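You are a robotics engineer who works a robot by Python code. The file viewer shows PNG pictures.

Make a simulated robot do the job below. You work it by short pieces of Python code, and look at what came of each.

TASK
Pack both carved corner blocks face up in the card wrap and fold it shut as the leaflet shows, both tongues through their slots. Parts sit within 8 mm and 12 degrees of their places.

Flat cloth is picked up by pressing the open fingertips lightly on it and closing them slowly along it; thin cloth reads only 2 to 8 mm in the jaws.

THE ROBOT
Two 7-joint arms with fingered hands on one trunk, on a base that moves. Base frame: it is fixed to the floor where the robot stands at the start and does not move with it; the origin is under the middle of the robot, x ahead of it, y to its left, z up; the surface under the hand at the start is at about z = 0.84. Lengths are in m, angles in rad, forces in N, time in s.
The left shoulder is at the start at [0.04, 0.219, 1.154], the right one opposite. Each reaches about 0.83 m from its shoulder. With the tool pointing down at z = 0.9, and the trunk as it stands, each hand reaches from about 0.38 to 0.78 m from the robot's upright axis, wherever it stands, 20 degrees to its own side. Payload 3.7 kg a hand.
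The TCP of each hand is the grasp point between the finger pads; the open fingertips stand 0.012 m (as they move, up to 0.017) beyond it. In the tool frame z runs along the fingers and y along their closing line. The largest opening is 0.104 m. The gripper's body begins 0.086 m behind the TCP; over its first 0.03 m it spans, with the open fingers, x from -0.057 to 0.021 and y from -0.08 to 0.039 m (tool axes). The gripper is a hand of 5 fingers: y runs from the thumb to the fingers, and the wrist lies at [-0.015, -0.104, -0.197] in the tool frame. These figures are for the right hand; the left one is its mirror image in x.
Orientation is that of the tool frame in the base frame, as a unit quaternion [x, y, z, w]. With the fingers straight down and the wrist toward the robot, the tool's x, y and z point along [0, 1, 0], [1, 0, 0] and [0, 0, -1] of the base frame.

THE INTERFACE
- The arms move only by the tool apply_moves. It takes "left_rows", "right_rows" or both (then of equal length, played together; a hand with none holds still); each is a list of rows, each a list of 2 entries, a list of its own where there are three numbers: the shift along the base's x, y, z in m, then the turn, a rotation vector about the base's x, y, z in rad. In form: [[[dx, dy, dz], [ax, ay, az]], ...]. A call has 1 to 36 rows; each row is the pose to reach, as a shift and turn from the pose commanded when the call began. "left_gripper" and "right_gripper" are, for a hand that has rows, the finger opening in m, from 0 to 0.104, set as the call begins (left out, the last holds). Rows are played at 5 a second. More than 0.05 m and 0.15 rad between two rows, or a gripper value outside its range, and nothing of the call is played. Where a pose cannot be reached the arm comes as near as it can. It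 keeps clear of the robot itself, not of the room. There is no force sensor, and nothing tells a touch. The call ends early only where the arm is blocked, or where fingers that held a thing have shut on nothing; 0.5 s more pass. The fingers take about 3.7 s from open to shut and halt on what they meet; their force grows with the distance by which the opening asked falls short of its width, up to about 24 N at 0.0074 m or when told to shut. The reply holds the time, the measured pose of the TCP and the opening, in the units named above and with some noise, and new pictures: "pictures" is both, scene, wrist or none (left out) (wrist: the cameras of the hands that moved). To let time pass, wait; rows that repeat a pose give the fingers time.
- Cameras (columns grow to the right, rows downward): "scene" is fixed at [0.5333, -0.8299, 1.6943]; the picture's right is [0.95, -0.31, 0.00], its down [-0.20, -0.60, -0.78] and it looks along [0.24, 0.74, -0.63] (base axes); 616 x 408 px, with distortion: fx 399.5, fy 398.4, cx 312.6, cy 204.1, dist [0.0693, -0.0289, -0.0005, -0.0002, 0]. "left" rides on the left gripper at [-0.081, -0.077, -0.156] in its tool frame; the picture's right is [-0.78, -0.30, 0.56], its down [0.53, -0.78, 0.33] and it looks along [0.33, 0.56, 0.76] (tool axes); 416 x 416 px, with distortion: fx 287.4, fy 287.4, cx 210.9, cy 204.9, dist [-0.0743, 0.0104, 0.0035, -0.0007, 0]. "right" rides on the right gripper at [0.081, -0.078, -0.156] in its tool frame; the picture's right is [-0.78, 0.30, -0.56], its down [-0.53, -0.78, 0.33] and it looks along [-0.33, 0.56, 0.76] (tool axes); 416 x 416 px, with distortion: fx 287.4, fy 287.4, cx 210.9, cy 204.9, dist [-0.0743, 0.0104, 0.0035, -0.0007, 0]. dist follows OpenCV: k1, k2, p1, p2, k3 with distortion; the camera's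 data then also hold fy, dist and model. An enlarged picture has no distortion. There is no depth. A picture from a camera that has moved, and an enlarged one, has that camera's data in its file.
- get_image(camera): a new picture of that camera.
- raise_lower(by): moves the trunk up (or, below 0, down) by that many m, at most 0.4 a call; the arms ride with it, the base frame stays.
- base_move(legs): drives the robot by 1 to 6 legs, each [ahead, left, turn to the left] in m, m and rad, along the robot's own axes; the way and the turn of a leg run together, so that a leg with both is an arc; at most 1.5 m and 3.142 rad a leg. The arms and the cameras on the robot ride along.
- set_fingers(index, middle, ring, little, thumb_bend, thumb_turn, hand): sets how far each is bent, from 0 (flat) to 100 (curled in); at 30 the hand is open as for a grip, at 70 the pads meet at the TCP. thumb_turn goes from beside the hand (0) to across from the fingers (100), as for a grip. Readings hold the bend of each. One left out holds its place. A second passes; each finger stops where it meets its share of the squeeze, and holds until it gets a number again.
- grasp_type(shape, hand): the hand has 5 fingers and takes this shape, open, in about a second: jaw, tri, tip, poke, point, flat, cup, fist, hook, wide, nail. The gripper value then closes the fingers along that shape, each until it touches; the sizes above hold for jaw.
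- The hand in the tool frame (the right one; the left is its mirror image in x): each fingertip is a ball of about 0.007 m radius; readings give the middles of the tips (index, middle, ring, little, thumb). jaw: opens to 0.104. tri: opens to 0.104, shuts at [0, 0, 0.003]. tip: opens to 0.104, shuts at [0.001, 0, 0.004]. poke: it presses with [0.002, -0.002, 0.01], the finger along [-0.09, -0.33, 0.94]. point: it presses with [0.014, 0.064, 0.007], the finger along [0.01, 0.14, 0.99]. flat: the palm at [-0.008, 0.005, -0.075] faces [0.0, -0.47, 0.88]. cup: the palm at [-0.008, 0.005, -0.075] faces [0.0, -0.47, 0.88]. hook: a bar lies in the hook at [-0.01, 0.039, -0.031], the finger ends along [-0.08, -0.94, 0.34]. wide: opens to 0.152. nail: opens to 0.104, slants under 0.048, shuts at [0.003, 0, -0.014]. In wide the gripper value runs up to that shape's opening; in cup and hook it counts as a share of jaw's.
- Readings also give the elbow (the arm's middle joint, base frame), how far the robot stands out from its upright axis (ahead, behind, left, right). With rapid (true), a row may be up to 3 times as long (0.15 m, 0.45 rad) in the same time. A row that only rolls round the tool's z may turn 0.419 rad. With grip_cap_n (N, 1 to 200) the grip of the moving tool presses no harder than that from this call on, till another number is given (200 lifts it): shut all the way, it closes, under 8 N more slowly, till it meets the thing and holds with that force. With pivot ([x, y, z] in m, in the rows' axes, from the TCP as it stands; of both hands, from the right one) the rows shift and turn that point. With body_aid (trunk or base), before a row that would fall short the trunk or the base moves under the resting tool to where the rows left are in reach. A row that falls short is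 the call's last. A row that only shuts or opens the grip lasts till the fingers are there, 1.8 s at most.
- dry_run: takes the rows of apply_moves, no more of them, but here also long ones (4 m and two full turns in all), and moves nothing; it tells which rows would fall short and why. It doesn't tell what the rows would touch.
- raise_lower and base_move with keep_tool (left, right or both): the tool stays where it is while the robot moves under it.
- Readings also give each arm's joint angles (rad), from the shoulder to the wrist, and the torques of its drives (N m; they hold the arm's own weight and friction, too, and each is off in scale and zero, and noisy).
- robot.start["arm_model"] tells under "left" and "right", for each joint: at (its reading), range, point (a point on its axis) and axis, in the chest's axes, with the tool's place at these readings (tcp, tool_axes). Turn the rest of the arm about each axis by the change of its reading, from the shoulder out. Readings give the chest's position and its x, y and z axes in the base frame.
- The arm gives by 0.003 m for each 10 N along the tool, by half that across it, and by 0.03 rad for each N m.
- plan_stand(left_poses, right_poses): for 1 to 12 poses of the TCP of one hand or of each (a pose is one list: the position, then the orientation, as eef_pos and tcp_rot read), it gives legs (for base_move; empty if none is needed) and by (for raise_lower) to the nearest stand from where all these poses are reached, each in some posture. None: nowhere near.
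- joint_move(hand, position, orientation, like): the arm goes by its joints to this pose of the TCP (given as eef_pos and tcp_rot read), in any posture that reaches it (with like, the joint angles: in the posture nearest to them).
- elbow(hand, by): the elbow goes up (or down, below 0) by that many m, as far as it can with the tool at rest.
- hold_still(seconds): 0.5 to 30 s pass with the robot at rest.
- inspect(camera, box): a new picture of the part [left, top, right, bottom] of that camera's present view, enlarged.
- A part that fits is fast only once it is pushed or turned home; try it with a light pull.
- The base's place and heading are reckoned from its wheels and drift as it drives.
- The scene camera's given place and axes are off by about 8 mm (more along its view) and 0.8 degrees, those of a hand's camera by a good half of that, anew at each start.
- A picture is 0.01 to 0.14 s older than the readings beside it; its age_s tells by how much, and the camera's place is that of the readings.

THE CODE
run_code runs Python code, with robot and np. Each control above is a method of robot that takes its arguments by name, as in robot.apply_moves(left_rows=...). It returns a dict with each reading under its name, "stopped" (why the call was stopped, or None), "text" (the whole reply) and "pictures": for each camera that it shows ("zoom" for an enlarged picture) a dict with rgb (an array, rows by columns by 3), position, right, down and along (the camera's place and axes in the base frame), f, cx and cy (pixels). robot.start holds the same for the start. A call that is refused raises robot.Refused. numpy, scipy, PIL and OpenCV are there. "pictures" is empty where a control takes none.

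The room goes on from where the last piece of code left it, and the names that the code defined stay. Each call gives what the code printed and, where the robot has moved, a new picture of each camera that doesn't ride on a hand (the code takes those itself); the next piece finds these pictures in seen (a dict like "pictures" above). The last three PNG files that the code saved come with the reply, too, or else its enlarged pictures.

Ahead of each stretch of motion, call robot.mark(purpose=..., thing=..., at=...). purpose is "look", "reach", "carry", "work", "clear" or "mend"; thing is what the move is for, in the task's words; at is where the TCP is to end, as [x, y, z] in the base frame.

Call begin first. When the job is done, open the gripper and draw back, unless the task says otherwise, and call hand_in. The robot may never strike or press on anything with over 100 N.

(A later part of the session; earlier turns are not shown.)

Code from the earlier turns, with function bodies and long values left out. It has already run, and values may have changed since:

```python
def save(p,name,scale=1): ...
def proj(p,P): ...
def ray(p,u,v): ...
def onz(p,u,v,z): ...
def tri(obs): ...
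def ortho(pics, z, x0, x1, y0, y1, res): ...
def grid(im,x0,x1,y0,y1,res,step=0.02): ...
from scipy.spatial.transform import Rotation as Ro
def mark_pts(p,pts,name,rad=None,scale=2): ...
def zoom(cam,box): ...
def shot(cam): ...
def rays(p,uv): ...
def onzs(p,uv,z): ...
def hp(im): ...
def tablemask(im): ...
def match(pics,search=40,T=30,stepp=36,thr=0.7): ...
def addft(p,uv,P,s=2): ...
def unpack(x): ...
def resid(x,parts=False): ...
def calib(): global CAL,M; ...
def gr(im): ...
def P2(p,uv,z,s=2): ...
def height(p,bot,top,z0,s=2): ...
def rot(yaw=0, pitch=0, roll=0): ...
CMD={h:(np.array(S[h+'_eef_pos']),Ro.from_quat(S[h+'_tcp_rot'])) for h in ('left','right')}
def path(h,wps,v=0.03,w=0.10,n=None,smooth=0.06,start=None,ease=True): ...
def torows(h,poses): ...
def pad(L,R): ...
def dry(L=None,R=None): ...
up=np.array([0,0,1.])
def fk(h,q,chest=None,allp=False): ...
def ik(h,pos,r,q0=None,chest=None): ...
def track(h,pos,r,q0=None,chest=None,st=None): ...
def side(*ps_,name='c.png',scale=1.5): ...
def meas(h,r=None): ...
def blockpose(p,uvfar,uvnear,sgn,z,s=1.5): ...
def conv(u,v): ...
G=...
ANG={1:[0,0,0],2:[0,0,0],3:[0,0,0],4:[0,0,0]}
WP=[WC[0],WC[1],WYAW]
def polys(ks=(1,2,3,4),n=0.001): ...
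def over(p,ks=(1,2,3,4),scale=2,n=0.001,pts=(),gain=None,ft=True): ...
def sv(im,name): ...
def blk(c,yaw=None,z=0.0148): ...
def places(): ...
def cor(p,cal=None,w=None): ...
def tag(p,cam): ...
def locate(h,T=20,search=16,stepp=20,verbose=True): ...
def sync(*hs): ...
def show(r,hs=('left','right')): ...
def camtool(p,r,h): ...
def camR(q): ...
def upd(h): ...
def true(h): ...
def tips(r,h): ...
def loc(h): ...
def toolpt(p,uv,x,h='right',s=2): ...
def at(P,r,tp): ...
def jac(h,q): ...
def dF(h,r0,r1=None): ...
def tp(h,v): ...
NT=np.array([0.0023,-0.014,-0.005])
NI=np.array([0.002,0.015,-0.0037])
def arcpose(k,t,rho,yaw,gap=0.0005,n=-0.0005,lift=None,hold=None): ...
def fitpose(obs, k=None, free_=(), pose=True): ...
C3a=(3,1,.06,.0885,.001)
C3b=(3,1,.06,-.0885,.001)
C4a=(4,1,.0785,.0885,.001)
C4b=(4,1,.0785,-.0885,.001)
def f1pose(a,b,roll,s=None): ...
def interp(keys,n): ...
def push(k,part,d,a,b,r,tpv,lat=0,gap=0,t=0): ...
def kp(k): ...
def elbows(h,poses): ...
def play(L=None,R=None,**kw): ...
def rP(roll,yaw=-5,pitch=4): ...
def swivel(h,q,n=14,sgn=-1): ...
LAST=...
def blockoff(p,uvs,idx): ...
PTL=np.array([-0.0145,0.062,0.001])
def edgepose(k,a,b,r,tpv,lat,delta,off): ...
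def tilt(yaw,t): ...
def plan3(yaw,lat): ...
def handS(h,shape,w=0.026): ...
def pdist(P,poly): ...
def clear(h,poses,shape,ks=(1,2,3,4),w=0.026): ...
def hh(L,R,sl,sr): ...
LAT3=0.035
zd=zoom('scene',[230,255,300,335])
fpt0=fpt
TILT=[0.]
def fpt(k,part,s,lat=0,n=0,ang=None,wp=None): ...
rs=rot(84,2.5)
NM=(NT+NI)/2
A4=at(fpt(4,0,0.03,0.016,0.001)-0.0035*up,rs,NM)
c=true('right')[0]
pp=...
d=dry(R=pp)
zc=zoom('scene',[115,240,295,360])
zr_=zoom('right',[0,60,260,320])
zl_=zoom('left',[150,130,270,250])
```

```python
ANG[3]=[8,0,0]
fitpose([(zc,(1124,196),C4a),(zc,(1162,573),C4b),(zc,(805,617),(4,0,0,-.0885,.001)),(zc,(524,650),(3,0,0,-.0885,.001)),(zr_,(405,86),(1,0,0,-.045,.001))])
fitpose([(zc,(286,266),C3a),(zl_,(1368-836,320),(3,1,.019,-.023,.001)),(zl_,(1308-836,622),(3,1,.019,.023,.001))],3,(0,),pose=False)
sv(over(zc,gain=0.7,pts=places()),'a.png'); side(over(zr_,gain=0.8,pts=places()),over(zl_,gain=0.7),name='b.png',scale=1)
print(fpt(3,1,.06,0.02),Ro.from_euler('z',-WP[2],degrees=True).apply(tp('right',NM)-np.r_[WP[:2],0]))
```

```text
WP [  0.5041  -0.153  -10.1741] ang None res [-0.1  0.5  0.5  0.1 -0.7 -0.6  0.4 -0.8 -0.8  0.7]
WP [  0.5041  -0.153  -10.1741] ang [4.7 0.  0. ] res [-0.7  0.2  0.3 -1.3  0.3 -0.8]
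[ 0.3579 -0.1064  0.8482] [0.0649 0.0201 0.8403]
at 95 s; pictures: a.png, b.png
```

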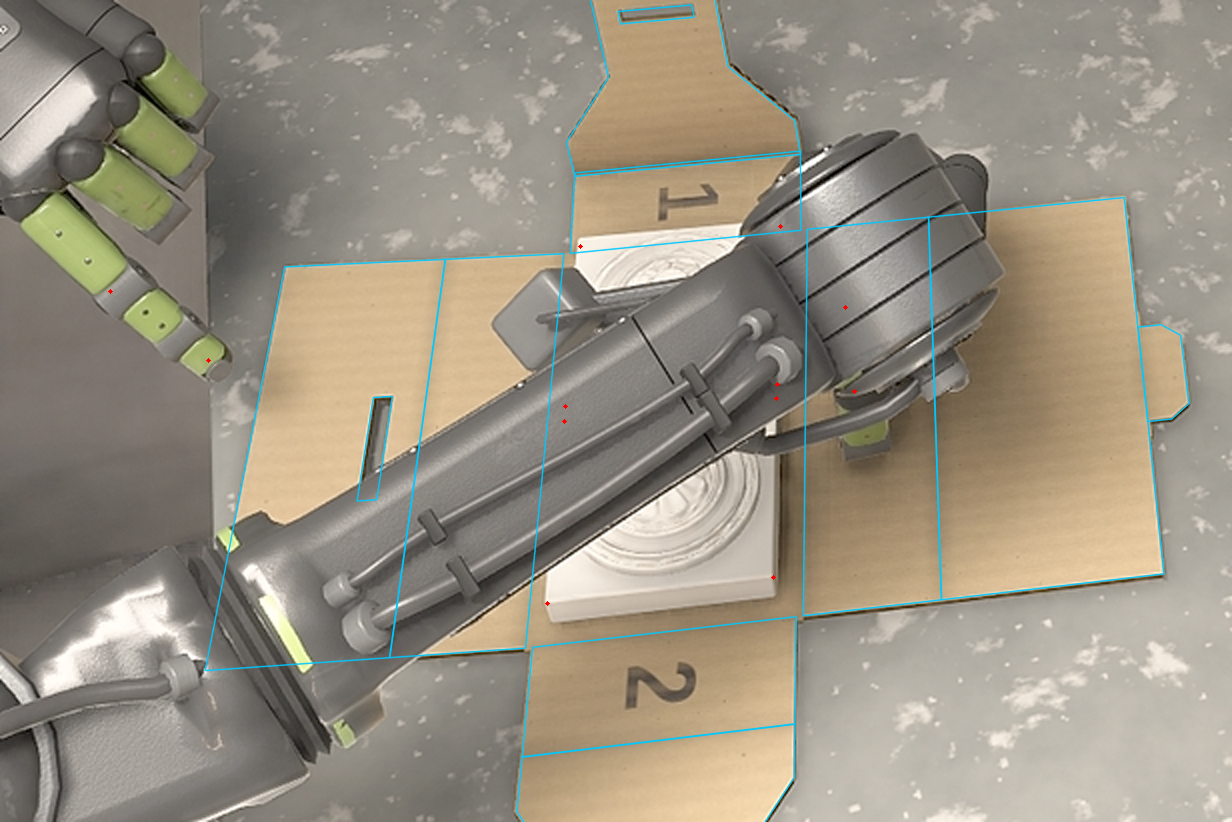

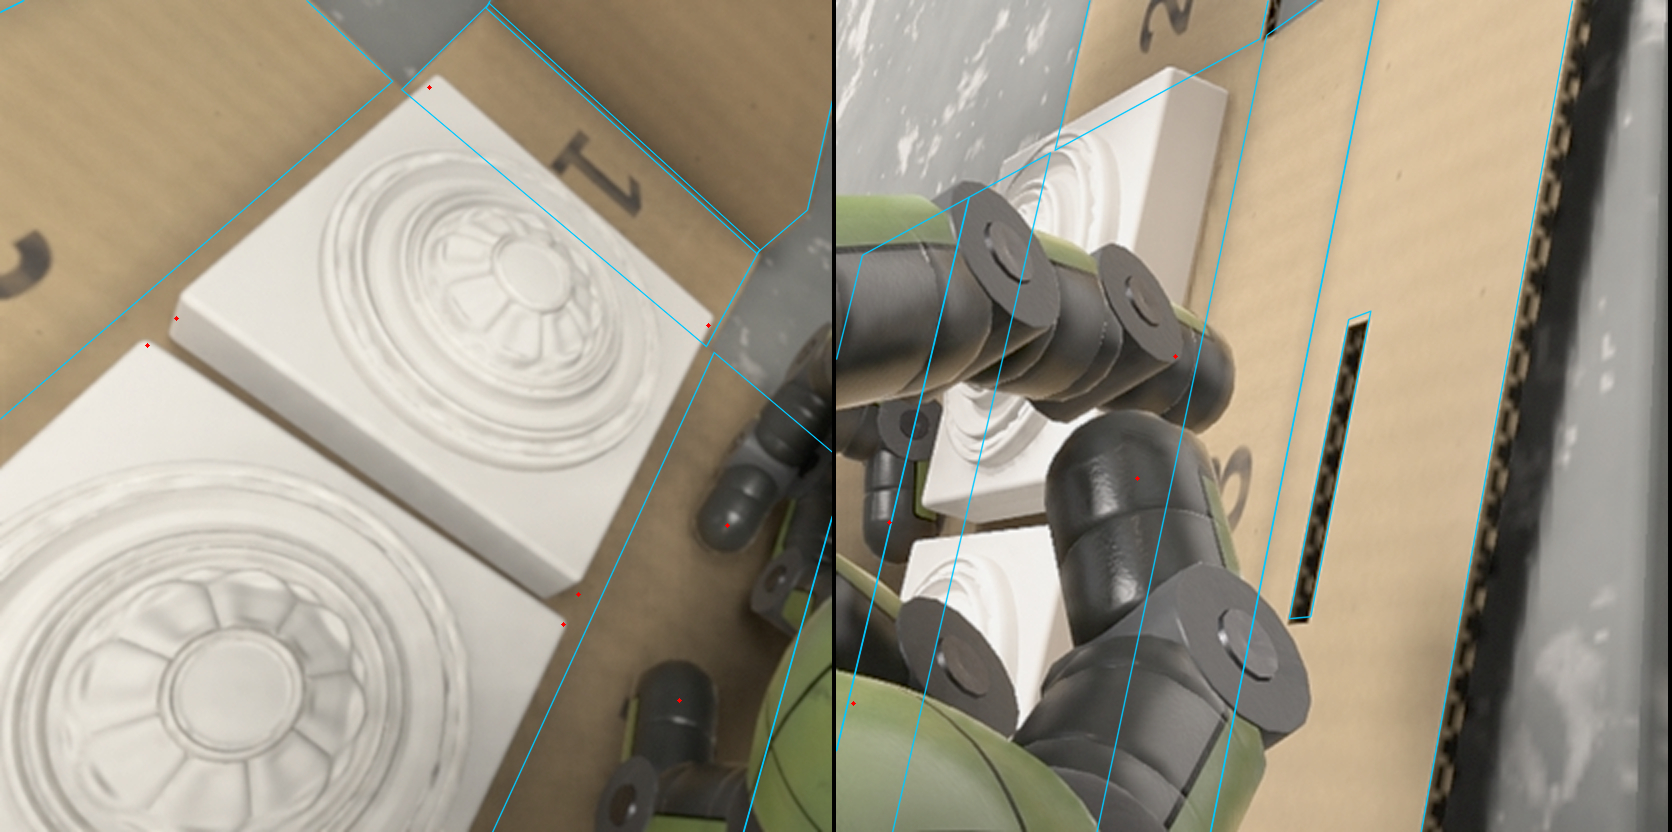

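```python
import math
def restof(m): return max(0,0.64*(m-19.5))
def sim(k,way,mx,mu=0.7,R=7.0,My=None,steps=6000,rep=1,q0=None,kc=1.5,fixed=()):
    # way: ball centres (outward mm from crease a, height mm above the hinge, ball turn deg)
    g=G[k]; L=[g['h']*1e3,g['top'][-1][0]*1e3]+([15.] if 'tongue' in g else []); n=len(L)
    if n==2: L[1]-=1
    m=0.55*2e3*g['w'] if My is None else My; Y=[m,m]+([m*g['tongue'][0][1]/g['w']] if n==3 else [])
    mx=[max(19.5,x) for x in mx[:n]]; q=[math.radians(x) for x in (q0 or [restof(x) for x in mx])]; p=list(way[0][:2]); ft=[0.]*n; dq=[0.]*n; dp=[0.,0.]; Fx=Fz=0
    for w0,w1 in zip(way[:-1],way[1:]):
        Hm=0
        for it in range(steps):
            f=min(1,it/(0.85*steps)); tx=w0[0]+(w1[0]-w0[0])*f; tz=w0[1]+(w1[1]-w0[1])*f; dph=math.radians(w1[2]-w0[2])/(0.85*steps) if f<1 else 0
            X=[0.];Z=[0.];A=[];s=0
            for i in range(n): s+=q[i]; A.append(s); X.append(X[-1]+L[i]*math.cos(s)); Z.append(Z[-1]+L[i]*math.sin(s))
            tq=[0.]*n; Hh=np.zeros((n,n))
            for i in range(n):
                d=math.degrees(q[i]); mx[i]=max(mx[i],d); r0=restof(mx[i]); tq[i]=-Y[i]*(d-r0)/(mx[i]-r0); Hh[i,i]=Y[i]*12
            for j in range(1,n+1):
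                if Z[j]<0.3:
                    v=np.array([X[j]-X[i] if i<j else 0 for i in range(n)]); Hh+=12*np.outer(v,v)
                    if Z[j]<0:
                        for i in range(j): tq[i]+=-Z[j]*10*(X[j]-X[i])
            Fx=Fz=0; info=''
            for j in range(n):
                c,s=math.cos(A[j]),math.sin(A[j]); al=min(max((p[0]-X[j])*c+(p[1]-Z[j])*s,0),L[j]); cx,cz=X[j]+al*c,Z[j]+al*s
                dx,dz=cx-p[0],cz-p[1]; D=math.hypot(dx,dz); pen=R+1-D; nx,nz=dx/D,dz/D; cx-=nx; cz-=nz
                if pen>-0.5:
                    for v in (np.array([cx-X[i] if i<=j else 0 for i in range(n)]),np.array([cz-Z[i] if i<=j else 0 for i in range(n)])): Hh+=25*np.outer(v,v)
                if pen<=0: ft[j]=0; continue
                N=10*pen; vx=sum(-(cz-Z[i])*dq[i] for i in range(j+1))-dp[0]; vz=sum((cx-X[i])*dq[i] for i in range(j+1))-dp[1]
                ft[j]-=10*(-nz*vx+nx*vz-R*dph); ft[j]=max(-mu*N,min(mu*N,ft[j])); fx=N*nx-ft[j]*nz; fz=N*nz+ft[j]*nx; Fx+=fx; Fz+=fz
                for i in range(j+1): tq[i]+=(cx-X[i])*fz-(cz-Z[i])*fx
                if it==steps-1: info+=f' link{j} s={al:.0f} ft/N={ft[j]/N:.2f} nrm={math.degrees(math.atan2(nz,-nx)):.0f}'
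            for i in fixed: Hh[i,i]=1e14
            dq=np.linalg.solve(Hh,tq).tolist(); dp=[(kc*(tx-p[0])-Fx)/30,(kc*(tz-p[1])-Fz)/30]
            q=[a+b for a,b in zip(q,dq)]; p=[p[0]+dp[0],p[1]+dp[1]]; Hm=max(Hm,-Fx)
        if rep: print(f'ball({w1[0]:.0f},{w1[1]:.0f}) ang',np.degrees(q).round(0),f'H={-Fx:.1f} (max {Hm:.1f}) V={Fz:.1f}',info)
    print('  => ang',np.degrees(q).round(0),'max',np.round(mx,0)); return q,mx
def b2(k,d,a,b,n=8):
    h=G[k]['h']*1e3; A,B=np.radians([a,a+b]); return (h*np.cos(A)+d*np.cos(B)+n*np.sin(B),h*np.sin(A)+d*np.sin(B)-n*np.cos(B))
way3=[(116,8,0),(109.5,8,0),(105.5,25,0),(98,40,3),(88,50,8),(74,54,10),(58,52,10),b2(3,43,3,100)+(10,),b2(3,34,0,130)+(10,),b2(3,27,0,160)+(10,)]
for mu in (0.5,0.8): sim(3,way3,[27,0],mu,steps=2500)
```

```text
ball(110,8) ang [5. 0.] H=2.7 (max 2.7) V=-0.2  link1 s=59 ft/N=0.18 nrm=5
ball(106,25) ang [12.  5.] H=4.0 (max 4.1) V=-0.7  link1 s=59 ft/N=0.26 nrm=4
ball(98,40) ang [16. 13.] H=6.1 (max 6.2) V=-2.1  link1 s=59 ft/N=0.36 nrm=1
ball(88,50) ang [ 8. 41.] H=4.4 (max 7.7) V=-2.5  link1 s=59 ft/N=0.41 nrm=-7
ball(74,54) ang [18. 43.] H=0.9 (max 4.5) V=0.0  link1 s=51 ft/N=0.50 nrm=29
ball(58,52) ang [24. 50.] H=1.9 (max 2.1) V=-0.3  link1 s=38 ft/N=0.50 nrm=16
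ball(43,46) ang [26. 70.] H=3.5 (max 3.7) V=-1.8  link1 s=27 ft/N=0.40 nrm=-6
ball(29,31) ang [ 15. 122.] H=3.8 (max 4.0) V=-2.2  link1 s=23 ft/N=-0.31 nrm=-48
ball(22,17) ang [  1. 155.] H=3.2 (max 4.4) V=-2.6  link1 s=26 ft/N=-0.50 nrm=-66
  => ang [  1. 155.] max [ 27. 155.]
ball(110,8) ang [5. 0.] H=2.7 (max 2.7) V=-0.2  link1 s=59 ft/N=0.18 nrm=5
ball(106,25) ang [12.  5.] H=4.0 (max 4.1) V=-0.7  link1 s=59 ft/N=0.26 nrm=4
ball(98,40) ang [16. 13.] H=6.1 (max 6.2) V=-2.1  link1 s=59 ft/N=0.36 nrm=1
ball(88,50) ang [ 8. 41.] H=4.4 (max 7.7) V=-2.5  link1 s=59 ft/N=0.41 nrm=-7
ball(74,54) ang [ 0. 66.] H=3.0 (max 4.5) V=-2.6  link1 s=59 ft/N=0.59 nrm=-11
ball(58,52) ang [17. 61.] H=2.0 (max 3.6) V=-1.0  link1 s=42 ft/N=0.80 nrm=12
ball(43,46) ang [11. 90.] H=2.3 (max 2.8) V=-2.0  link1 s=38 ft/N=0.59 nrm=-11
ball(29,31) ang [  0. 126.] H=1.6 (max 2.4) V=-2.6  link1 s=35 ft/N=0.40 nrm=-37
ball(22,17) ang [ -0. 154.] H=-1.0 (max 1.6) V=-4.2  link1 s=30 ft/N=0.80 nrm=-64
  => ang [ -0. 154.] max [ 27. 154.]
at 95 s; pictures: none, as the robot has not moved
```

```python
way3=[(116,8,0),(109.8,8,0),(105.5,26,0),(98.5,44,3),(89,56,6),(76,60,8),(60,56,10),b2(3,43,3,100)+(10,),b2(3,34,0,130)+(10,),b2(3,29,0,160)+(10,)]
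for mu in (0.6,0.9): sim(3,way3,[27,0],mu,steps=2500)
z1=zoom('scene',[128,280,162,302]); z2=zoom('left',[178,163,222,207])
mark_pts(cor(z1),[tp('left',PTL)],'a.png',0.0068); mark_pts(cor(z2),[tp('left',PTL)],'b.png',0.0068)
```

```text
ball(110,8) ang [5. 0.] H=2.3 (max 2.3) V=-0.2  link1 s=59 ft/N=0.18 nrm=5
ball(106,26) ang [12.  5.] H=3.7 (max 3.8) V=-0.7  link1 s=59 ft/N=0.25 nrm=4
ball(98,44) ang [19. 11.] H=3.8 (max 4.4) V=-1.1  link1 s=59 ft/N=0.29 nrm=-0
ball(89,56) ang [23. 19.] H=5.4 (max 5.5) V=-2.6  link1 s=59 ft/N=0.41 nrm=-4
ball(76,60) ang [ 9. 54.] H=3.0 (max 5.7) V=-2.2  link1 s=59 ft/N=0.53 nrm=-9
ball(60,56) ang [20. 55.] H=1.6 (max 3.1) V=-0.5  link1 s=44 ft/N=0.60 nrm=15
ball(43,46) ang [17. 83.] H=2.7 (max 3.1) V=-1.8  link1 s=33 ft/N=0.45 nrm=-10
ball(29,31) ang [  7. 124.] H=2.4 (max 2.9) V=-2.3  link1 s=30 ft/N=0.03 nrm=-41
ball(20,17) ang [  3. 156.] H=3.3 (max 3.5) V=-2.5  link1 s=27 ft/N=-0.60 nrm=-69
  => ang [  3. 156.] max [ 27. 156.]
ball(110,8) ang [5. 0.] H=2.3 (max 2.3) V=-0.2  link1 s=59 ft/N=0.18 nrm=5
ball(106,26) ang [12.  5.] H=3.7 (max 3.8) V=-0.7  link1 s=59 ft/N=0.25 nrm=4
ball(98,44) ang [19. 11.] H=3.8 (max 4.4) V=-1.1  link1 s=59 ft/N=0.29 nrm=-0
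ball(89,56) ang [23. 19.] H=5.4 (max 5.5) V=-2.6  link1 s=59 ft/N=0.41 nrm=-4
ball(76,60) ang [ 9. 54.] H=3.0 (max 5.7) V=-2.2  link1 s=59 ft/N=0.53 nrm=-9
ball(60,56) ang [13. 65.] H=1.6 (max 3.1) V=-0.9  link1 s=49 ft/N=0.90 nrm=11
ball(43,46) ang [ 5. 96.] H=1.9 (max 2.5) V=-2.3  link1 s=43 ft/N=0.83 nrm=-11
ball(29,31) ang [ -0. 126.] H=0.7 (max 2.0) V=-3.6  link1 s=36 ft/N=0.90 nrm=-36
ball(20,17) ang [ -0. 155.] H=-0.8 (max 0.8) V=-3.9  link1 s=31 ft/N=0.76 nrm=-65
  => ang [ -0. 155.] max [ 27. 155.]
at 95 s; pictures: a.png, b.png
```

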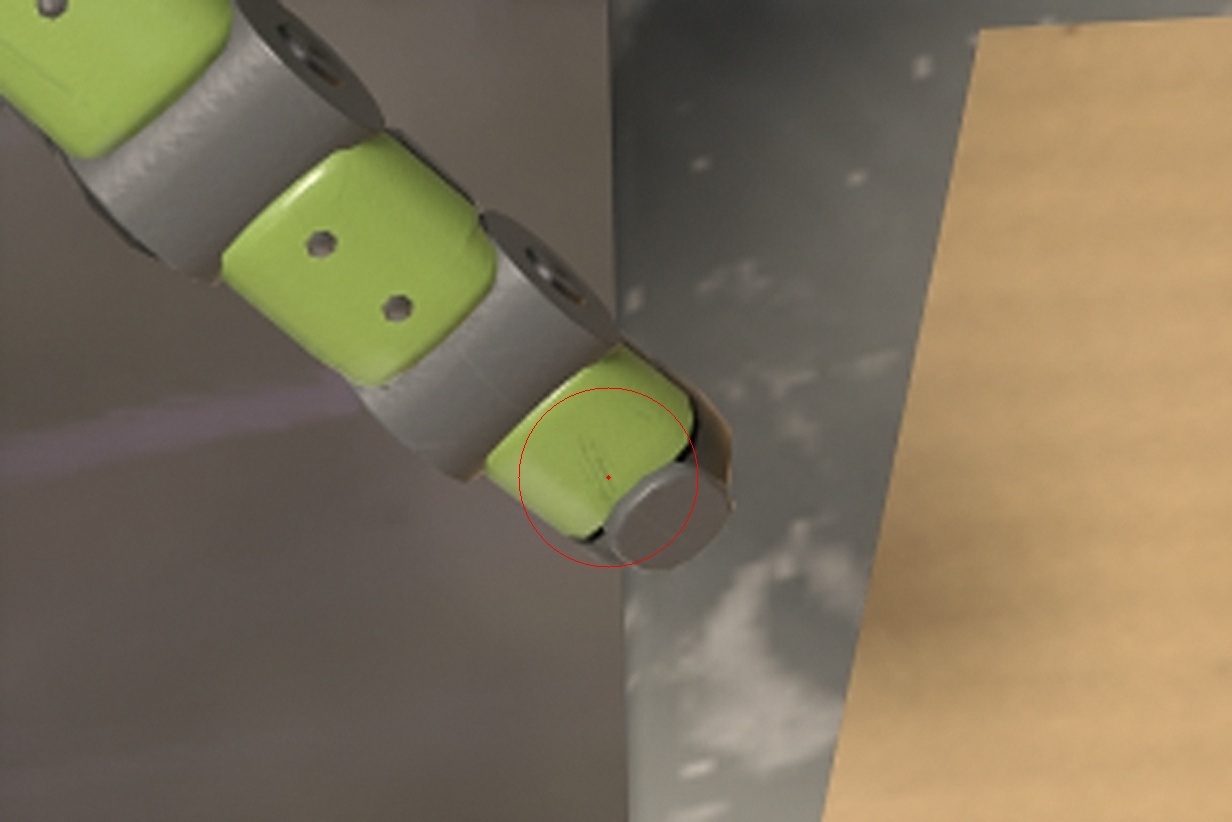

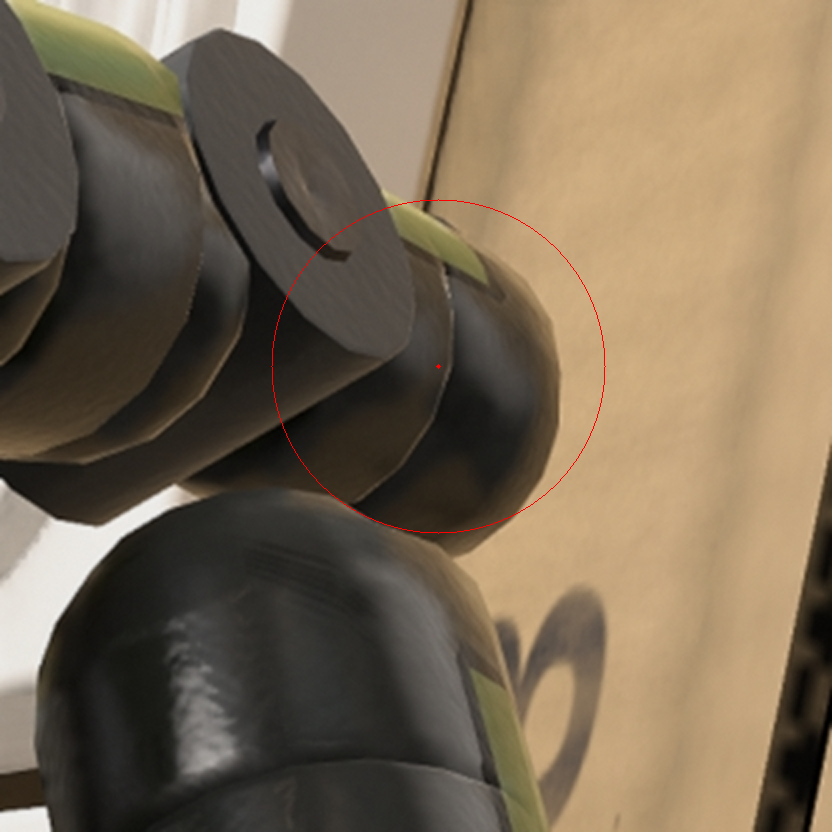

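```python
X,e=tri([(cor(z1),643/2-.25,468/2-.25),(cor(z2),394/2-.25,398/2-.25)]); PTL=true('left')[1].inv().apply(X-true('left')[0]); print(PTL,e)
def ball3(k,o,z,lat): return fpt(k,0,o/1e3,lat,z/1e3,ang=[0,0,0])
def wrot(r_): return Ro.from_euler('z',WP[2],degrees=True)*r_
LAT3=0.022
def p3(w): return at(ball3(3,w[0],w[1],LAT3),wrot(tilt(-76,16-w[2])),PTL)
sync('left'); way3[0]=(116,8.3,0); way3[1]=(109.8,8.3,0)
app=path('left',[p3((120,25,0)),p3(way3[0])],v=0.015)
clear('left',app+[p3(w) for w in way3],'point',(1,)); hh(app+[p3(w) for w in way3],[CMD['right']],'point','nail'); d=dry(L=app+[p3(w) for w in way3])
if 'every row' in d['text']:
    robot.mark(purpose='reach',thing='flap 3',at=app[-1][0].tolist())
    r=play(L=app,R=[(CMD['right'][0]-0.002*up,CMD['right'][1])]); loc('left'); print((tp('left',PTL)-ball3(3,116,8.3,LAT3))*1000)
    sv(over(zoom('scene',[120,270,190,320]),gain=0.7,pts=[tp('left',PTL)]),'a.png'); side(over(zoom('left',[150,130,270,250]),gain=0.7,pts=[tp('left',PTL)]),name='b.png',scale=1)
```

```text
[-0.0121  0.0629  0.002 ] [np.float64(0.0003678506072052867), np.float64(0.00036785060720534413)]
 clear 1 [132, 128, 124, 116, 108, 100, 97, 97, 91, 96, 90, 78, 64, 48, 34, 25, 15]
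 clear tab [46, 39, 32, 26, 19, 7, 2, 2, 2, 20, 38, 50, 54, 50, 40, 25, 12]
 hands [154, 159, 160, 159, 158, 158, 159, 159, 155, 148, 138, 129, 121, 109, 91, 76, 68]
every row is in reach
left fingertips at the last pose, as now bent (base frame): [[0.441, -0.12, 0.86], [0.453, -0.048, 0.918], [0.469, -0.044, 0.924], [0.48, -0.043, 0.93], [0.432, -0.088, 0.885]]
left t 96.7 [ 0.3544 -0.0405  0.8488] err mm [-0.1 -1.6 -0.1] deg [-0.1  0.1 -0. ] w 0.096 q [1.077, 0.55, -1.48, 2.142, 0.829, -0.946, 0.044] tq [10.2, 1.58, 4.77, 5.01, -0.41, 0.76, 0.2]
right t 96.7 [ 0.5734 -0.144   0.836 ] err mm [0.1 2.  5.3] deg [-0.1 -0.6  0.2] w 0.0257 q [1.047, 0.487, -0.923, 1.044, 1.599, -1.316, -1.145] tq [9.18, -0.71, 1.76, 2.48, 0.23, 0.73, -0.24]
 elbows [0.287, 0.3641, 1.0236] [0.2931, -0.3541, 1.0223]
left locate n 56 mm [ 0.3 -0.1 -1.5] deg [ 0.01 -0.01 -0.03] med res 0.09
left t 96.7 [ 0.3547 -0.0376  0.8488] err mm [ 0.2  1.2 -0.1] deg [-0.1  0.2  0. ] w 0.096 q [1.077, 0.55, -1.48, 2.142, 0.829, -0.946, 0.044] tq [10.2, 1.58, 4.77, 5.01, -0.41, 0.76, 0.2]
 tips [[0.3451, -0.1018, 0.8498], [0.332, -0.0676, 0.8724]]
[0.2297 1.2172 0.0828]
at 97 s; pictures: scene, a.png, b.png
```

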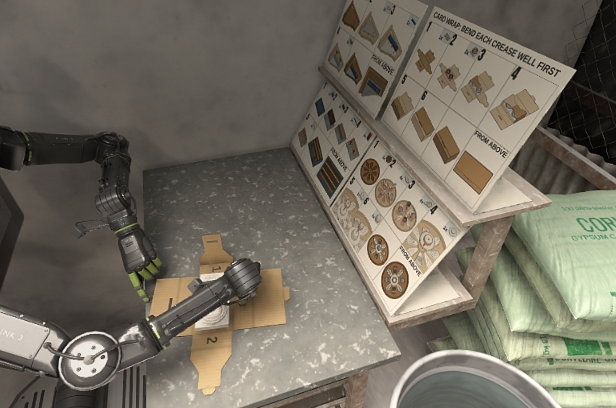

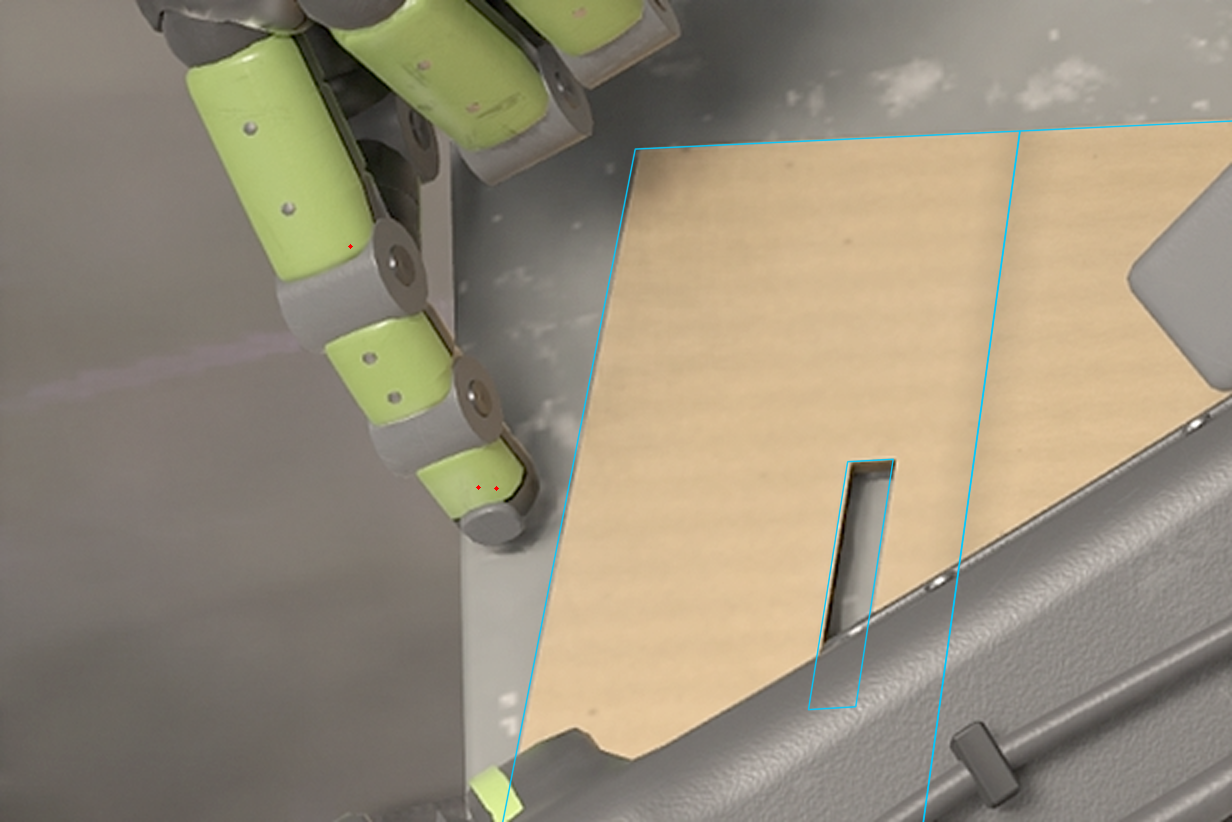

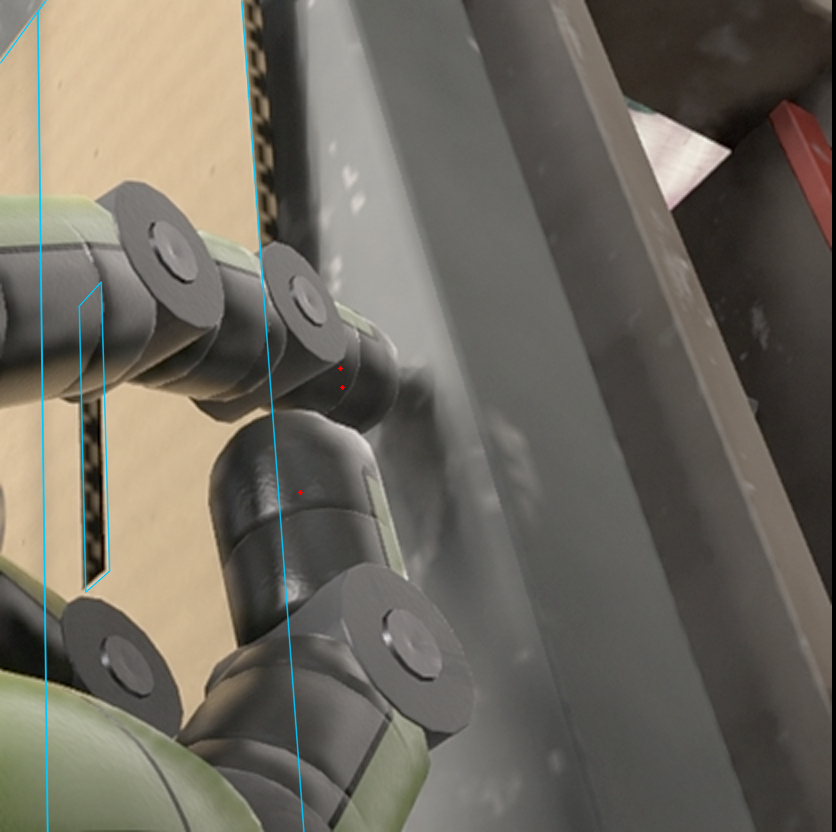

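```python
robot.mark(purpose='work',thing='upper crease of flap 3',at=p3(way3[-1])[0].tolist()); b4=LAST
r=play(L=[p3((112,8.3,0)),p3(way3[1])]+[p3(w) for w in interp(way3[1:6],8)]); upd('left'); print(dF('left',b4)); ANG[3]=[9,54,0]
sv(over(zoom('scene',[115,240,295,360]),gain=0.7,pts=[tp('left',PTL)]),'a.png'); side(over(zoom('left',[100,50,350,300]),gain=0.7,pts=[tp('left',PTL)]),over(zoom('right',[0,0,260,260])),name='b.png',scale=1)
```

```text
left t 99.8 [ 0.3948 -0.0446  0.9006] err mm [ 0.8  1.3 -0.5] deg [-0.1 -0.  -0. ] w 0.096 q [1.257, 0.485, -1.41, 1.957, 1.244, -0.997, -0.103] tq [11.98, 1.03, 5.34, 3.6, -0.14, 0.82, 0.1]
 elbows [0.3166, 0.3483, 1.0672] [0.2931, -0.3541, 1.0223]
[ 0.1 -0.8 -2.1]
at 100 s; pictures: scene, a.png, b.png
```

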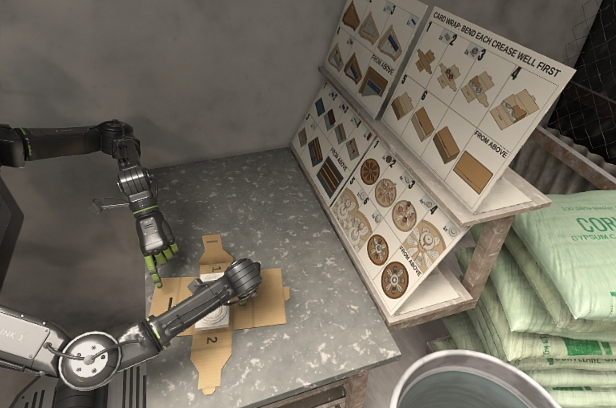

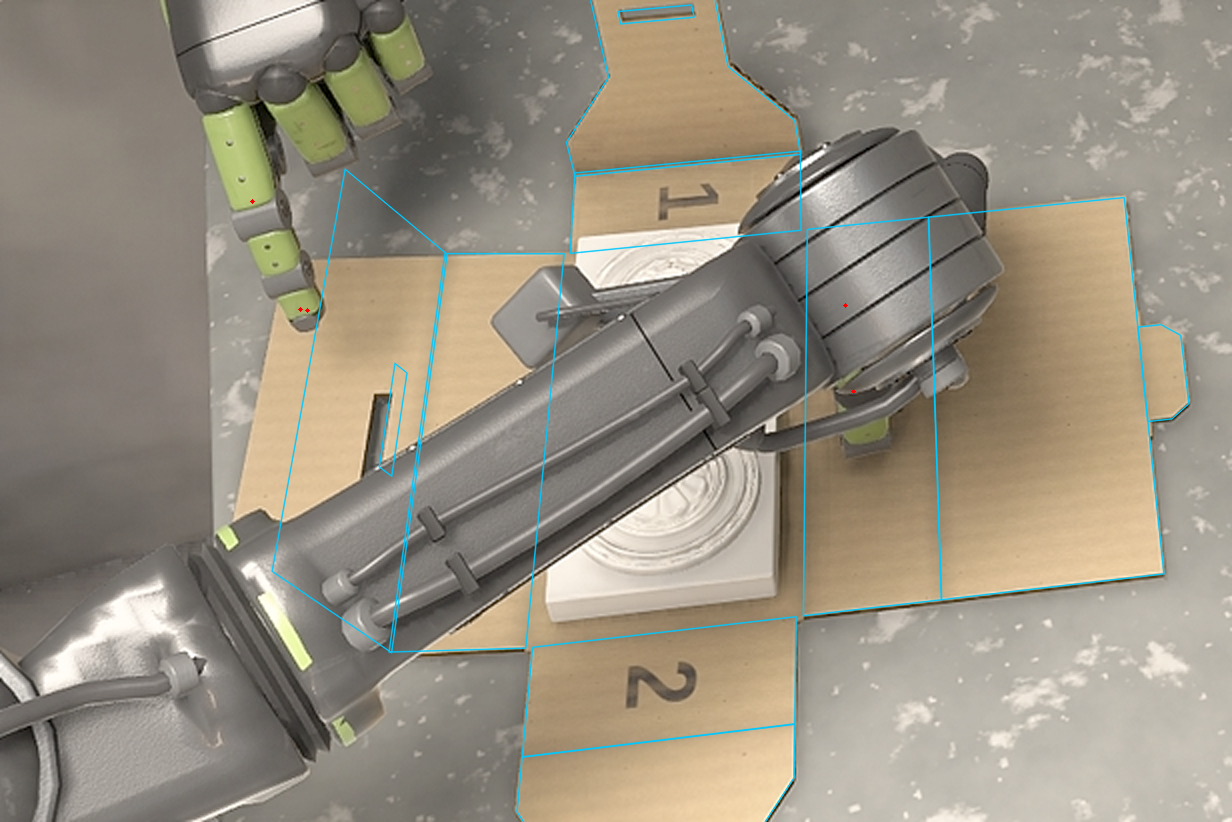

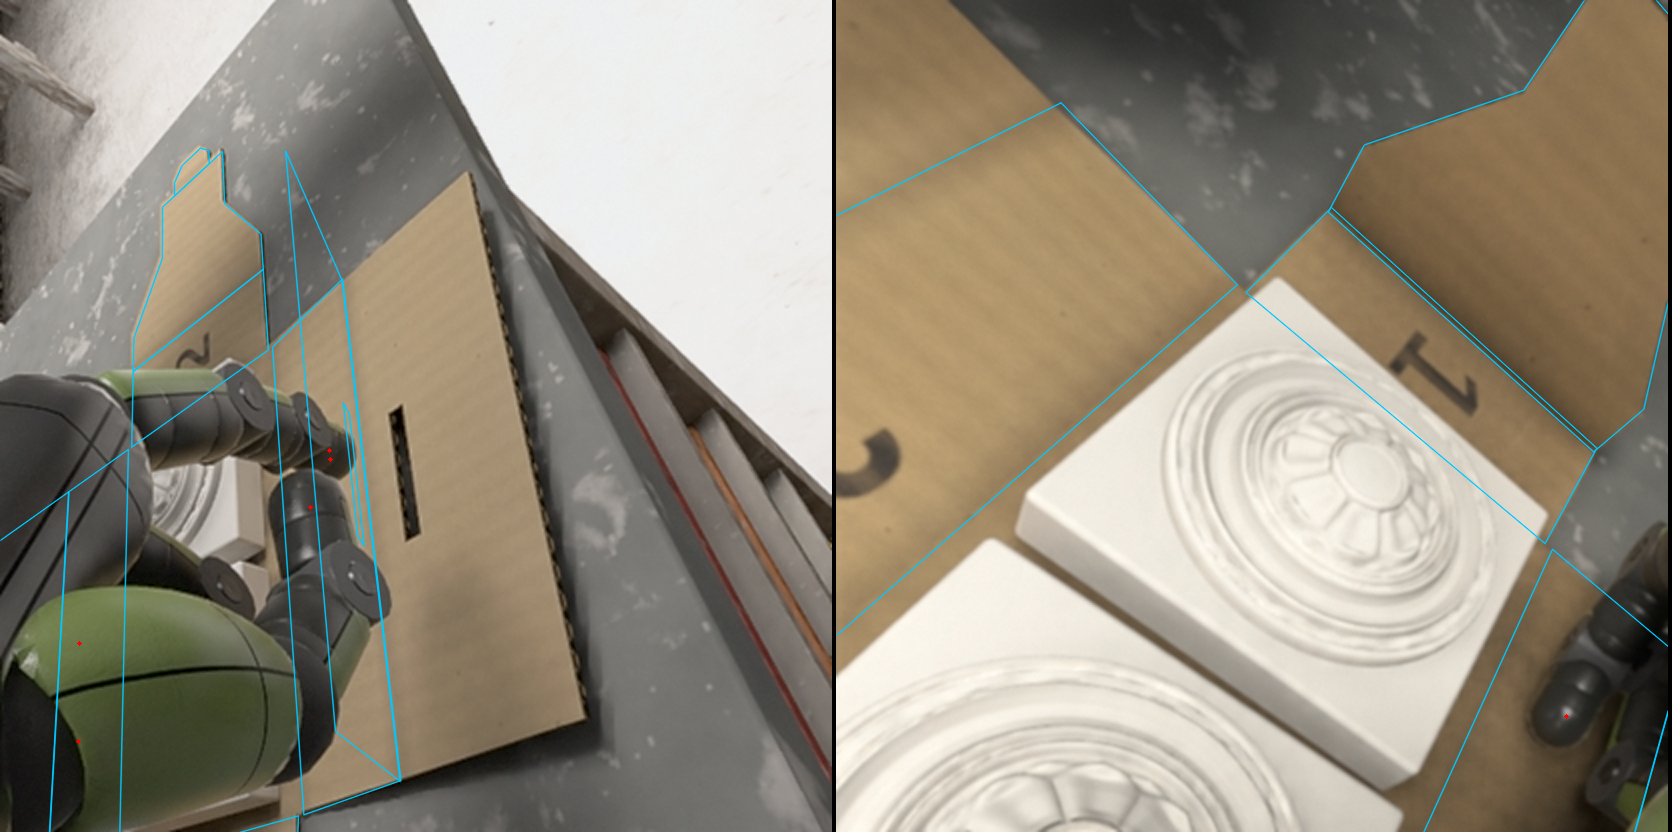

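```python
zl_=zoom('left',[100,50,350,300]); ANG[3]=[7,0,0]; loc('left')
fitpose([(zl_,(470,172),C3b),(zl_,(581,719),C3a),(zl_,(343,279),(3,1,0,-.0885,.001))],3,(0,1),pose=False)
def sim2(k,way,mx,caps,mu=0.7,My=None,steps=2500,q0=None,kc=0.7,fixed=(),rep=1):
    # caps: ((o,z),(o,z),radius) in the tool, turned by way[2] deg (positive = folding sense)
    g=G[k]; L=[g['h']*1e3,g['top'][-1][0]*1e3]+([15.] if 'tongue' in g else []); n=len(L)
    if n==2: L[1]-=1
    m=0.55*2e3*g['w'] if My is None else My; Y=[m,m]+([m*g['tongue'][0][1]/g['w']] if n==3 else [])
    mx=[max(19.5,x) for x in mx[:n]]; q=[math.radians(x) for x in (q0 or [restof(x) for x in mx])]; p=list(way[0][:2]); ft={}; dq=[0.]*n; dp=[0.,0.]
    for w0,w1 in zip(way[:-1],way[1:]):
        Hm=0; Vm=0
        for it in range(steps):
            f=min(1,it/(0.85*steps)); tx,tz,ph=[a+(b-a)*f for a,b in zip(w0,w1)]; dph=math.radians(w1[2]-w0[2])/(0.85*steps) if f<1 else 0
            cp,sp=math.cos(math.radians(ph)),math.sin(math.radians(ph))
            X=[0.];Z=[0.];s=0
            for i in range(n): s+=q[i]; X.append(X[-1]+L[i]*math.cos(s)); Z.append(Z[-1]+L[i]*math.sin(s))
            tq=[0.]*n; Hh=np.zeros((n,n))
            for i in range(n):
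                d=math.degrees(q[i]); mx[i]=max(mx[i],d); r0=restof(mx[i]); tq[i]=-Y[i]*(d-r0)/(mx[i]-r0); Hh[i,i]=Y[i]*12
            for j in range(1,n+1):
                if Z[j]<0.3:
                    v=np.array([X[j]-X[i] if i<j else 0 for i in range(n)]); Hh+=12*np.outer(v,v)
                    if Z[j]<0:
                        for i in range(j): tq[i]+=-Z[j]*10*(X[j]-X[i])
            Fx=Fz=0; info=''
            def near(P,A,B):
                ex,ez=B[0]-A[0],B[1]-A[1]; t=min(1,max(0,((P[0]-A[0])*ex+(P[1]-A[1])*ez)/(ex*ex+ez*ez+1e-9))); return (A[0]+t*ex,A[1]+t*ez),t
            for ci,(c0,c1,R) in enumerate(caps):
                E=[(p[0]+cp*c[0]-sp*c[1],p[1]+sp*c[0]+cp*c[1]) for c in (c0,c1)]
                for j in range(n):
                    A,B=(X[j],Z[j]),(X[j+1],Z[j+1]); c_,t_=near(E[0],A,B); cand=[(0,c_,E[0],t_*L[j])]; c_,t_=near(B,*E)
                    if t_>0: cand.append((1,B,c_,t_*math.dist(c0,c1)))
                    for ty,(cx,cz),(ox,oz),sv_ in cand:
                        dx,dz=cx-ox,cz-oz; D=math.hypot(dx,dz); pen=R+1-D; key=(ci,j,ty)
                        if pen<-0.5: continue
                        nx,nz=dx/D,dz/D; cx-=nx; cz-=nz
                        for v in (np.array([cx-X[i] if i<=j else 0 for i in range(n)]),np.array([cz-Z[i] if i<=j else 0 for i in range(n)])): Hh+=25*np.outer(v,v)
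                        if pen<=0: ft[key]=0; continue
                        N=10*pen; vx=sum(-(cz-Z[i])*dq[i] for i in range(j+1))-dp[0]+dph*(cz-p[1]); vz=sum((cx-X[i])*dq[i] for i in range(j+1))-dp[1]-dph*(cx-p[0])
                        t=max(-mu*N,min(mu*N,ft.get(key,0)-10*(-nz*vx+nx*vz))); ft[key]=t; fx=N*nx-t*nz; fz=N*nz+t*nx; Fx+=fx; Fz+=fz
                        for i in range(j+1): tq[i]+=(cx-X[i])*fz-(cz-Z[i])*fx
                        if it==steps-1: info+=f' [c{ci} l{j} {"end" if ty else "ball"} s={sv_:.0f} N={N:.1f} f={t/N:.1f}]'
            for i in fixed: Hh[i,i]=1e14
            dq=np.linalg.solve(Hh,tq).tolist(); dp=[(kc*(tx-p[0])-Fx)/45,(2*(tz-p[1])-Fz)/45]
            q=[a+b for a,b in zip(q,dq)]; p=[p[0]+dp[0],p[1]+dp[1]]; Hm=max(Hm,-Fx); Vm=max(Vm,Fz)
        if rep: print(f'({w1[0]:.0f},{w1[1]:.0f},{w1[2]:.0f}) ang',np.degrees(q).round(0),f'H={-Fx:.1f}/{Hm:.1f} V={Fz:.1f}/{Vm:.1f}',info)
    print('  => ang',np.degrees(q).round(0),'max',np.round(mx,0)); return q,mx
capsP=[((0,0),(0,45),7),((-19,26),(-50,34),3)]
print('old path'); sim2(3,[(o,z,t-16) for o,z,t in way3[:6]],[27,0],capsP,0.6,kc=0.5)
wayB=[(116,8,-28),(107,8,-28),(104,22,-28),(99,31,-28),(85,33,-28),(73,33,-26),(62,35,-20),(50,37,-12),(40,37,-6),b2(3,33,0,130)+(-6,),b2(3,29,0,160)+(-6,)]
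for mu in (0.5,0.9): sim2(3,wayB,[31,0],capsP,mu)
```

```text
left locate n 65 mm [ 0.7  0.7 -1.5] deg [ 0.01  0.04 -0.12] med res 0.08
left t 99.8 [ 0.395  -0.045   0.9005] err mm [ 0.9  1.  -0.6] deg [-0.  -0.1 -0.1] w 0.096 q [1.257, 0.485, -1.41, 1.957, 1.244, -0.997, -0.103] tq [11.98, 1.03, 5.34, 3.6, -0.14, 0.82, 0.1]
 tips [[0.3854, -0.1091, 0.9011], [0.3755, -0.0756, 0.9261]]
WP [  0.5041  -0.153  -10.1741] ang [ 7.9 -2.7  0. ] res [-0.6 -0.5  1.2 -0.5  0.2 -0.5]
old path
(110,8,-16) ang [5. 0.] H=0.9/0.9 V=-0.1/0.0  [c0 l1 ball s=59 N=0.9 f=0.1]
(106,26,-16) ang [12.  4.] H=1.5/1.5 V=-0.1/0.2  [c0 l1 ball s=59 N=1.5 f=0.1]
(98,44,-13) ang [20.  9.] H=1.7/1.7 V=-0.1/0.2  [c0 l1 ball s=59 N=1.7 f=-0.0]
(89,56,-10) ang [25. 13.] H=2.9/2.9 V=-0.8/0.1  [c0 l1 ball s=59 N=2.9 f=0.2]
(76,60,-8) ang [13. 45.] H=3.4/5.3 V=-2.2/0.0  [c0 l1 ball s=59 N=3.7 f=0.4]
  => ang [13. 45.] max [27. 45.]
(107,8,-28) ang [8. 0.] H=0.6/1.1 V=0.0/0.0  [c0 l1 end s=4 N=0.5 f=0.5]
(104,22,-28) ang [14.  3.] H=0.6/0.7 V=0.1/0.3  [c0 l1 end s=4 N=0.6 f=0.3]
(99,31,-28) ang [19.  6.] H=1.2/1.5 V=0.0/0.2  [c0 l1 end s=5 N=1.1 f=0.5]
(85,33,-28) ang [26.  9.] H=1.4/1.7 V=0.0/0.0  [c0 l1 end s=19 N=1.2 f=0.5]
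(73,33,-26) ang [31. 12.] H=1.6/1.8 V=-0.0/0.0  [c0 l1 end s=30 N=1.4 f=0.5]
(62,35,-20) ang [40. 12.] H=1.5/1.9 V=-0.2/0.0  [c0 l1 end s=40 N=1.3 f=0.5]
(50,37,-12) ang [51. 11.] H=0.8/1.8 V=0.4/0.5  [c0 l1 end s=45 N=0.9 f=0.5]
(40,37,-6) ang [48.  3.] H=1.7/1.8 V=0.4/2.3  [c0 l1 ball s=10 N=1.5 f=0.5]
(30,30,-6) ang [51. -0.] H=3.8/3.9 V=-1.4/0.5  [c0 l0 end s=3 N=3.7 f=0.5]
(20,17,-6) ang [65. -0.] H=3.0/4.0 V=-1.1/0.0  [c0 l0 end s=22 N=2.8 f=0.5]
  => ang [65. -0.] max [65. 20.]
(107,8,-28) ang [ 7. -0.] H=1.5/1.5 V=-0.2/0.0  [c0 l1 end s=2 N=1.3 f=0.7]
(104,22,-28) ang [13.  3.] H=1.7/1.8 V=-0.2/0.1  [c0 l1 end s=2 N=1.4 f=0.7]
(99,31,-28) ang [17.  6.] H=3.0/3.0 V=-0.7/0.0  [c0 l1 ball s=59 N=0.2 f=0.9] [c0 l1 end s=2 N=2.1 f=0.9]
(85,33,-28) ang [24. 10.] H=2.5/5.1 V=-0.6/0.0  [c0 l1 end s=17 N=2.0 f=0.9]
(73,33,-26) ang [30. 13.] H=2.5/2.9 V=-0.7/0.0  [c0 l1 end s=29 N=1.9 f=0.9]
(62,35,-20) ang [39. 14.] H=2.2/3.0 V=-0.9/0.0  [c0 l1 end s=39 N=1.8 f=0.9]
(50,37,-12) ang [51. 11.] H=1.0/2.6 V=0.2/0.2  [c0 l1 end s=45 N=0.8 f=0.9]
(40,37,-6) ang [48.  3.] H=2.1/2.1 V=-0.1/0.9  [c0 l1 ball s=11 N=1.5 f=0.9]
(30,30,-6) ang [51.  0.] H=4.3/4.3 V=-2.0/0.0  [c0 l0 end s=3 N=2.5 f=0.9] [c0 l1 ball s=2 N=1.1 f=0.9]
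(20,17,-6) ang [62.  0.] H=4.2/7.7 V=-3.1/0.0  [c0 l0 end s=20 N=3.9 f=0.9]
  => ang [62.  0.] max [62. 20.]
at 100 s; pictures: 409_zoom.png, 410_zoom.png, 411_zoom.png
```

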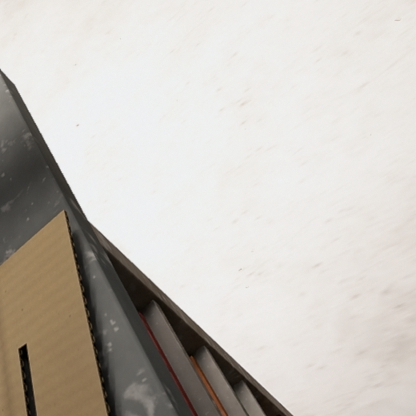

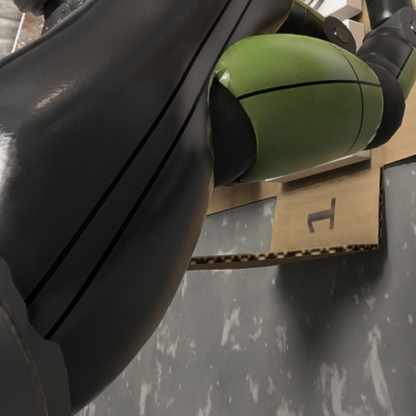

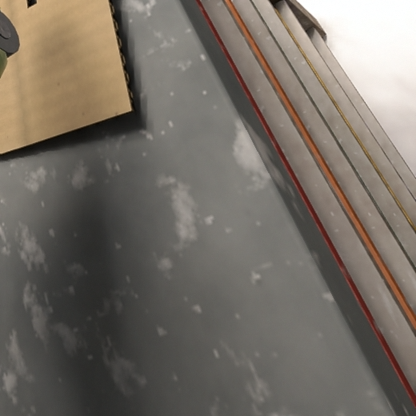

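```python
wayC=[(116,7.7,-32),(109,7.7,-32),(106,14,-32),(101,25,-32),(92,37,-30),(79,46,-26),(64,50,-20),(50,48,-12),(37,44,-6),b2(3,42,0,120)+(-4,)]
sim2(3,wayC,[31,0],capsP,0.7,fixed=(0,),q0=[3,7],steps=1500)
LAT3=-0.045
def p3(w): return at(ball3(3,w[0],w[1],LAT3),wrot(tilt(-76,-w[2])),PTL)
IW=np.array([0.0005,0.0582,0.0035]); rh=wrot(Ro.from_euler('y',22,degrees=True)*rot(90,-4))
def h3(z): return at(ball3(3,19,z,-0.081),rh,IW)
c=true('right')[0]
pR=path('right',[(c+0.035*up,CMD['right'][1]),(c+[-0.04,-0.07,0.055],wrot(rot(90))),h3(50),h3(15)],smooth=0.04,n=17)
pL=path('left',[p3((115,45,-25)),p3((121,18,-32)),p3(wayC[0])],n=12,smooth=0.04)
clear('right',pR,'nail',(1,2,3),0.104); clear('left',pL+[p3(w) for w in wayC],'point',(1,))
hh(pL+[pL[-1]]*5+[p3(w) for w in wayC],pR,'point','point'); dry(L=pL+[pL[-1]]*5+[p3(w) for w in wayC],R=pR); print(elbows('left',pL+[p3(w) for w in wayC])[0][[11,-1]],elbows('right',pR)[0][-1])
```

```text
(109,8,-32) ang [3. 0.] H=1.7/1.7 V=-0.1/0.0  [c0 l1 ball s=59 N=1.6 f=-0.2]
(106,14,-32) ang [3. 6.] H=3.2/3.2 V=-0.0/0.1  [c0 l1 ball s=59 N=3.0 f=-0.3]
(101,25,-32) ang [ 3. 17.] H=4.6/4.6 V=-0.2/0.2  [c0 l1 ball s=59 N=4.3 f=-0.3]
(92,37,-30) ang [ 3. 31.] H=6.1/6.1 V=-2.1/0.0  [c0 l1 ball s=59 N=6.4 f=-0.1]
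(79,46,-26) ang [ 3. 45.] H=8.2/8.2 V=-6.5/0.0  [c0 l1 ball s=59 N=10.2 f=0.2]
(64,50,-20) ang [ 3. 59.] H=10.0/10.3 V=-14.8/0.0  [c0 l1 ball s=59 N=15.7 f=0.5]
(50,48,-12) ang [ 3. 86.] H=2.2/12.0 V=-1.5/0.0  [c0 l1 ball s=46 N=2.2 f=0.7]
(37,44,-6) ang [  3. 104.] H=1.8/2.4 V=-2.2/0.0  [c0 l1 ball s=42 N=2.4 f=0.6]
(31,40,-4) ang [  3. 115.] H=1.4/1.8 V=-2.6/0.0  [c0 l1 ball s=40 N=2.5 f=0.7]
  => ang [  3. 115.] max [ 31. 115.]
 clear 1 [12, 19, 30, 39, 54, 66, 81, 94, 105, 116, 127, 138, 150, 154, 151, 149, 148]
 clear 2 [29, 35, 45, 52, 49, 50, 55, 59, 60, 62, 63, 65, 61, 53, 40, 32, 29]
 clear 3 [99, 101, 105, 108, 106, 103, 100, 92, 82, 72, 64, 60, 57, 48, 34, 25, 21]
 clear tab [0, 9, 24, 38, 45, 50, 56, 58, 59, 59, 59, 59, 59, 51, 37, 28, 25]
 clear 1 [67, 75, 87, 100, 114, 127, 141, 147, 144, 142, 136, 134, 134, 128, 129, 132, 132, 121, 107, 93, 74, 65]
 clear tab [54, 52, 50, 47, 44, 42, 39, 32, 22, 11, 3, 1, 1, 1, 7, 18, 30, 39, 44, 42, 38, 35]
 hands [120, 118, 118, 123, 130, 138, 145, 145, 136, 126, 111, 101, 93, 89, 83, 81, 80, 80, 74, 70, 65, 58, 50, 39, 29, 21, 19]
every row is in reach
left fingertips at the last pose, as now bent (base frame): [[0.418, -0.184, 0.883], [0.433, -0.112, 0.941], [0.449, -0.108, 0.947], [0.46, -0.107, 0.952], [0.411, -0.152, 0.909]]
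right fingertips at the last pose, as now bent (base frame): [[0.423, -0.258, 0.875], [0.442, -0.284, 0.904], [0.459, -0.289, 0.905], [0.473, -0.292, 0.907], [0.418, -0.299, 0.879]]
[[0.2937 0.3078 0.9854]
 [0.3358 0.2672 1.0498]] [ 0.2077 -0.4624  1.038 ]
at 100 s; pictures: scene
```

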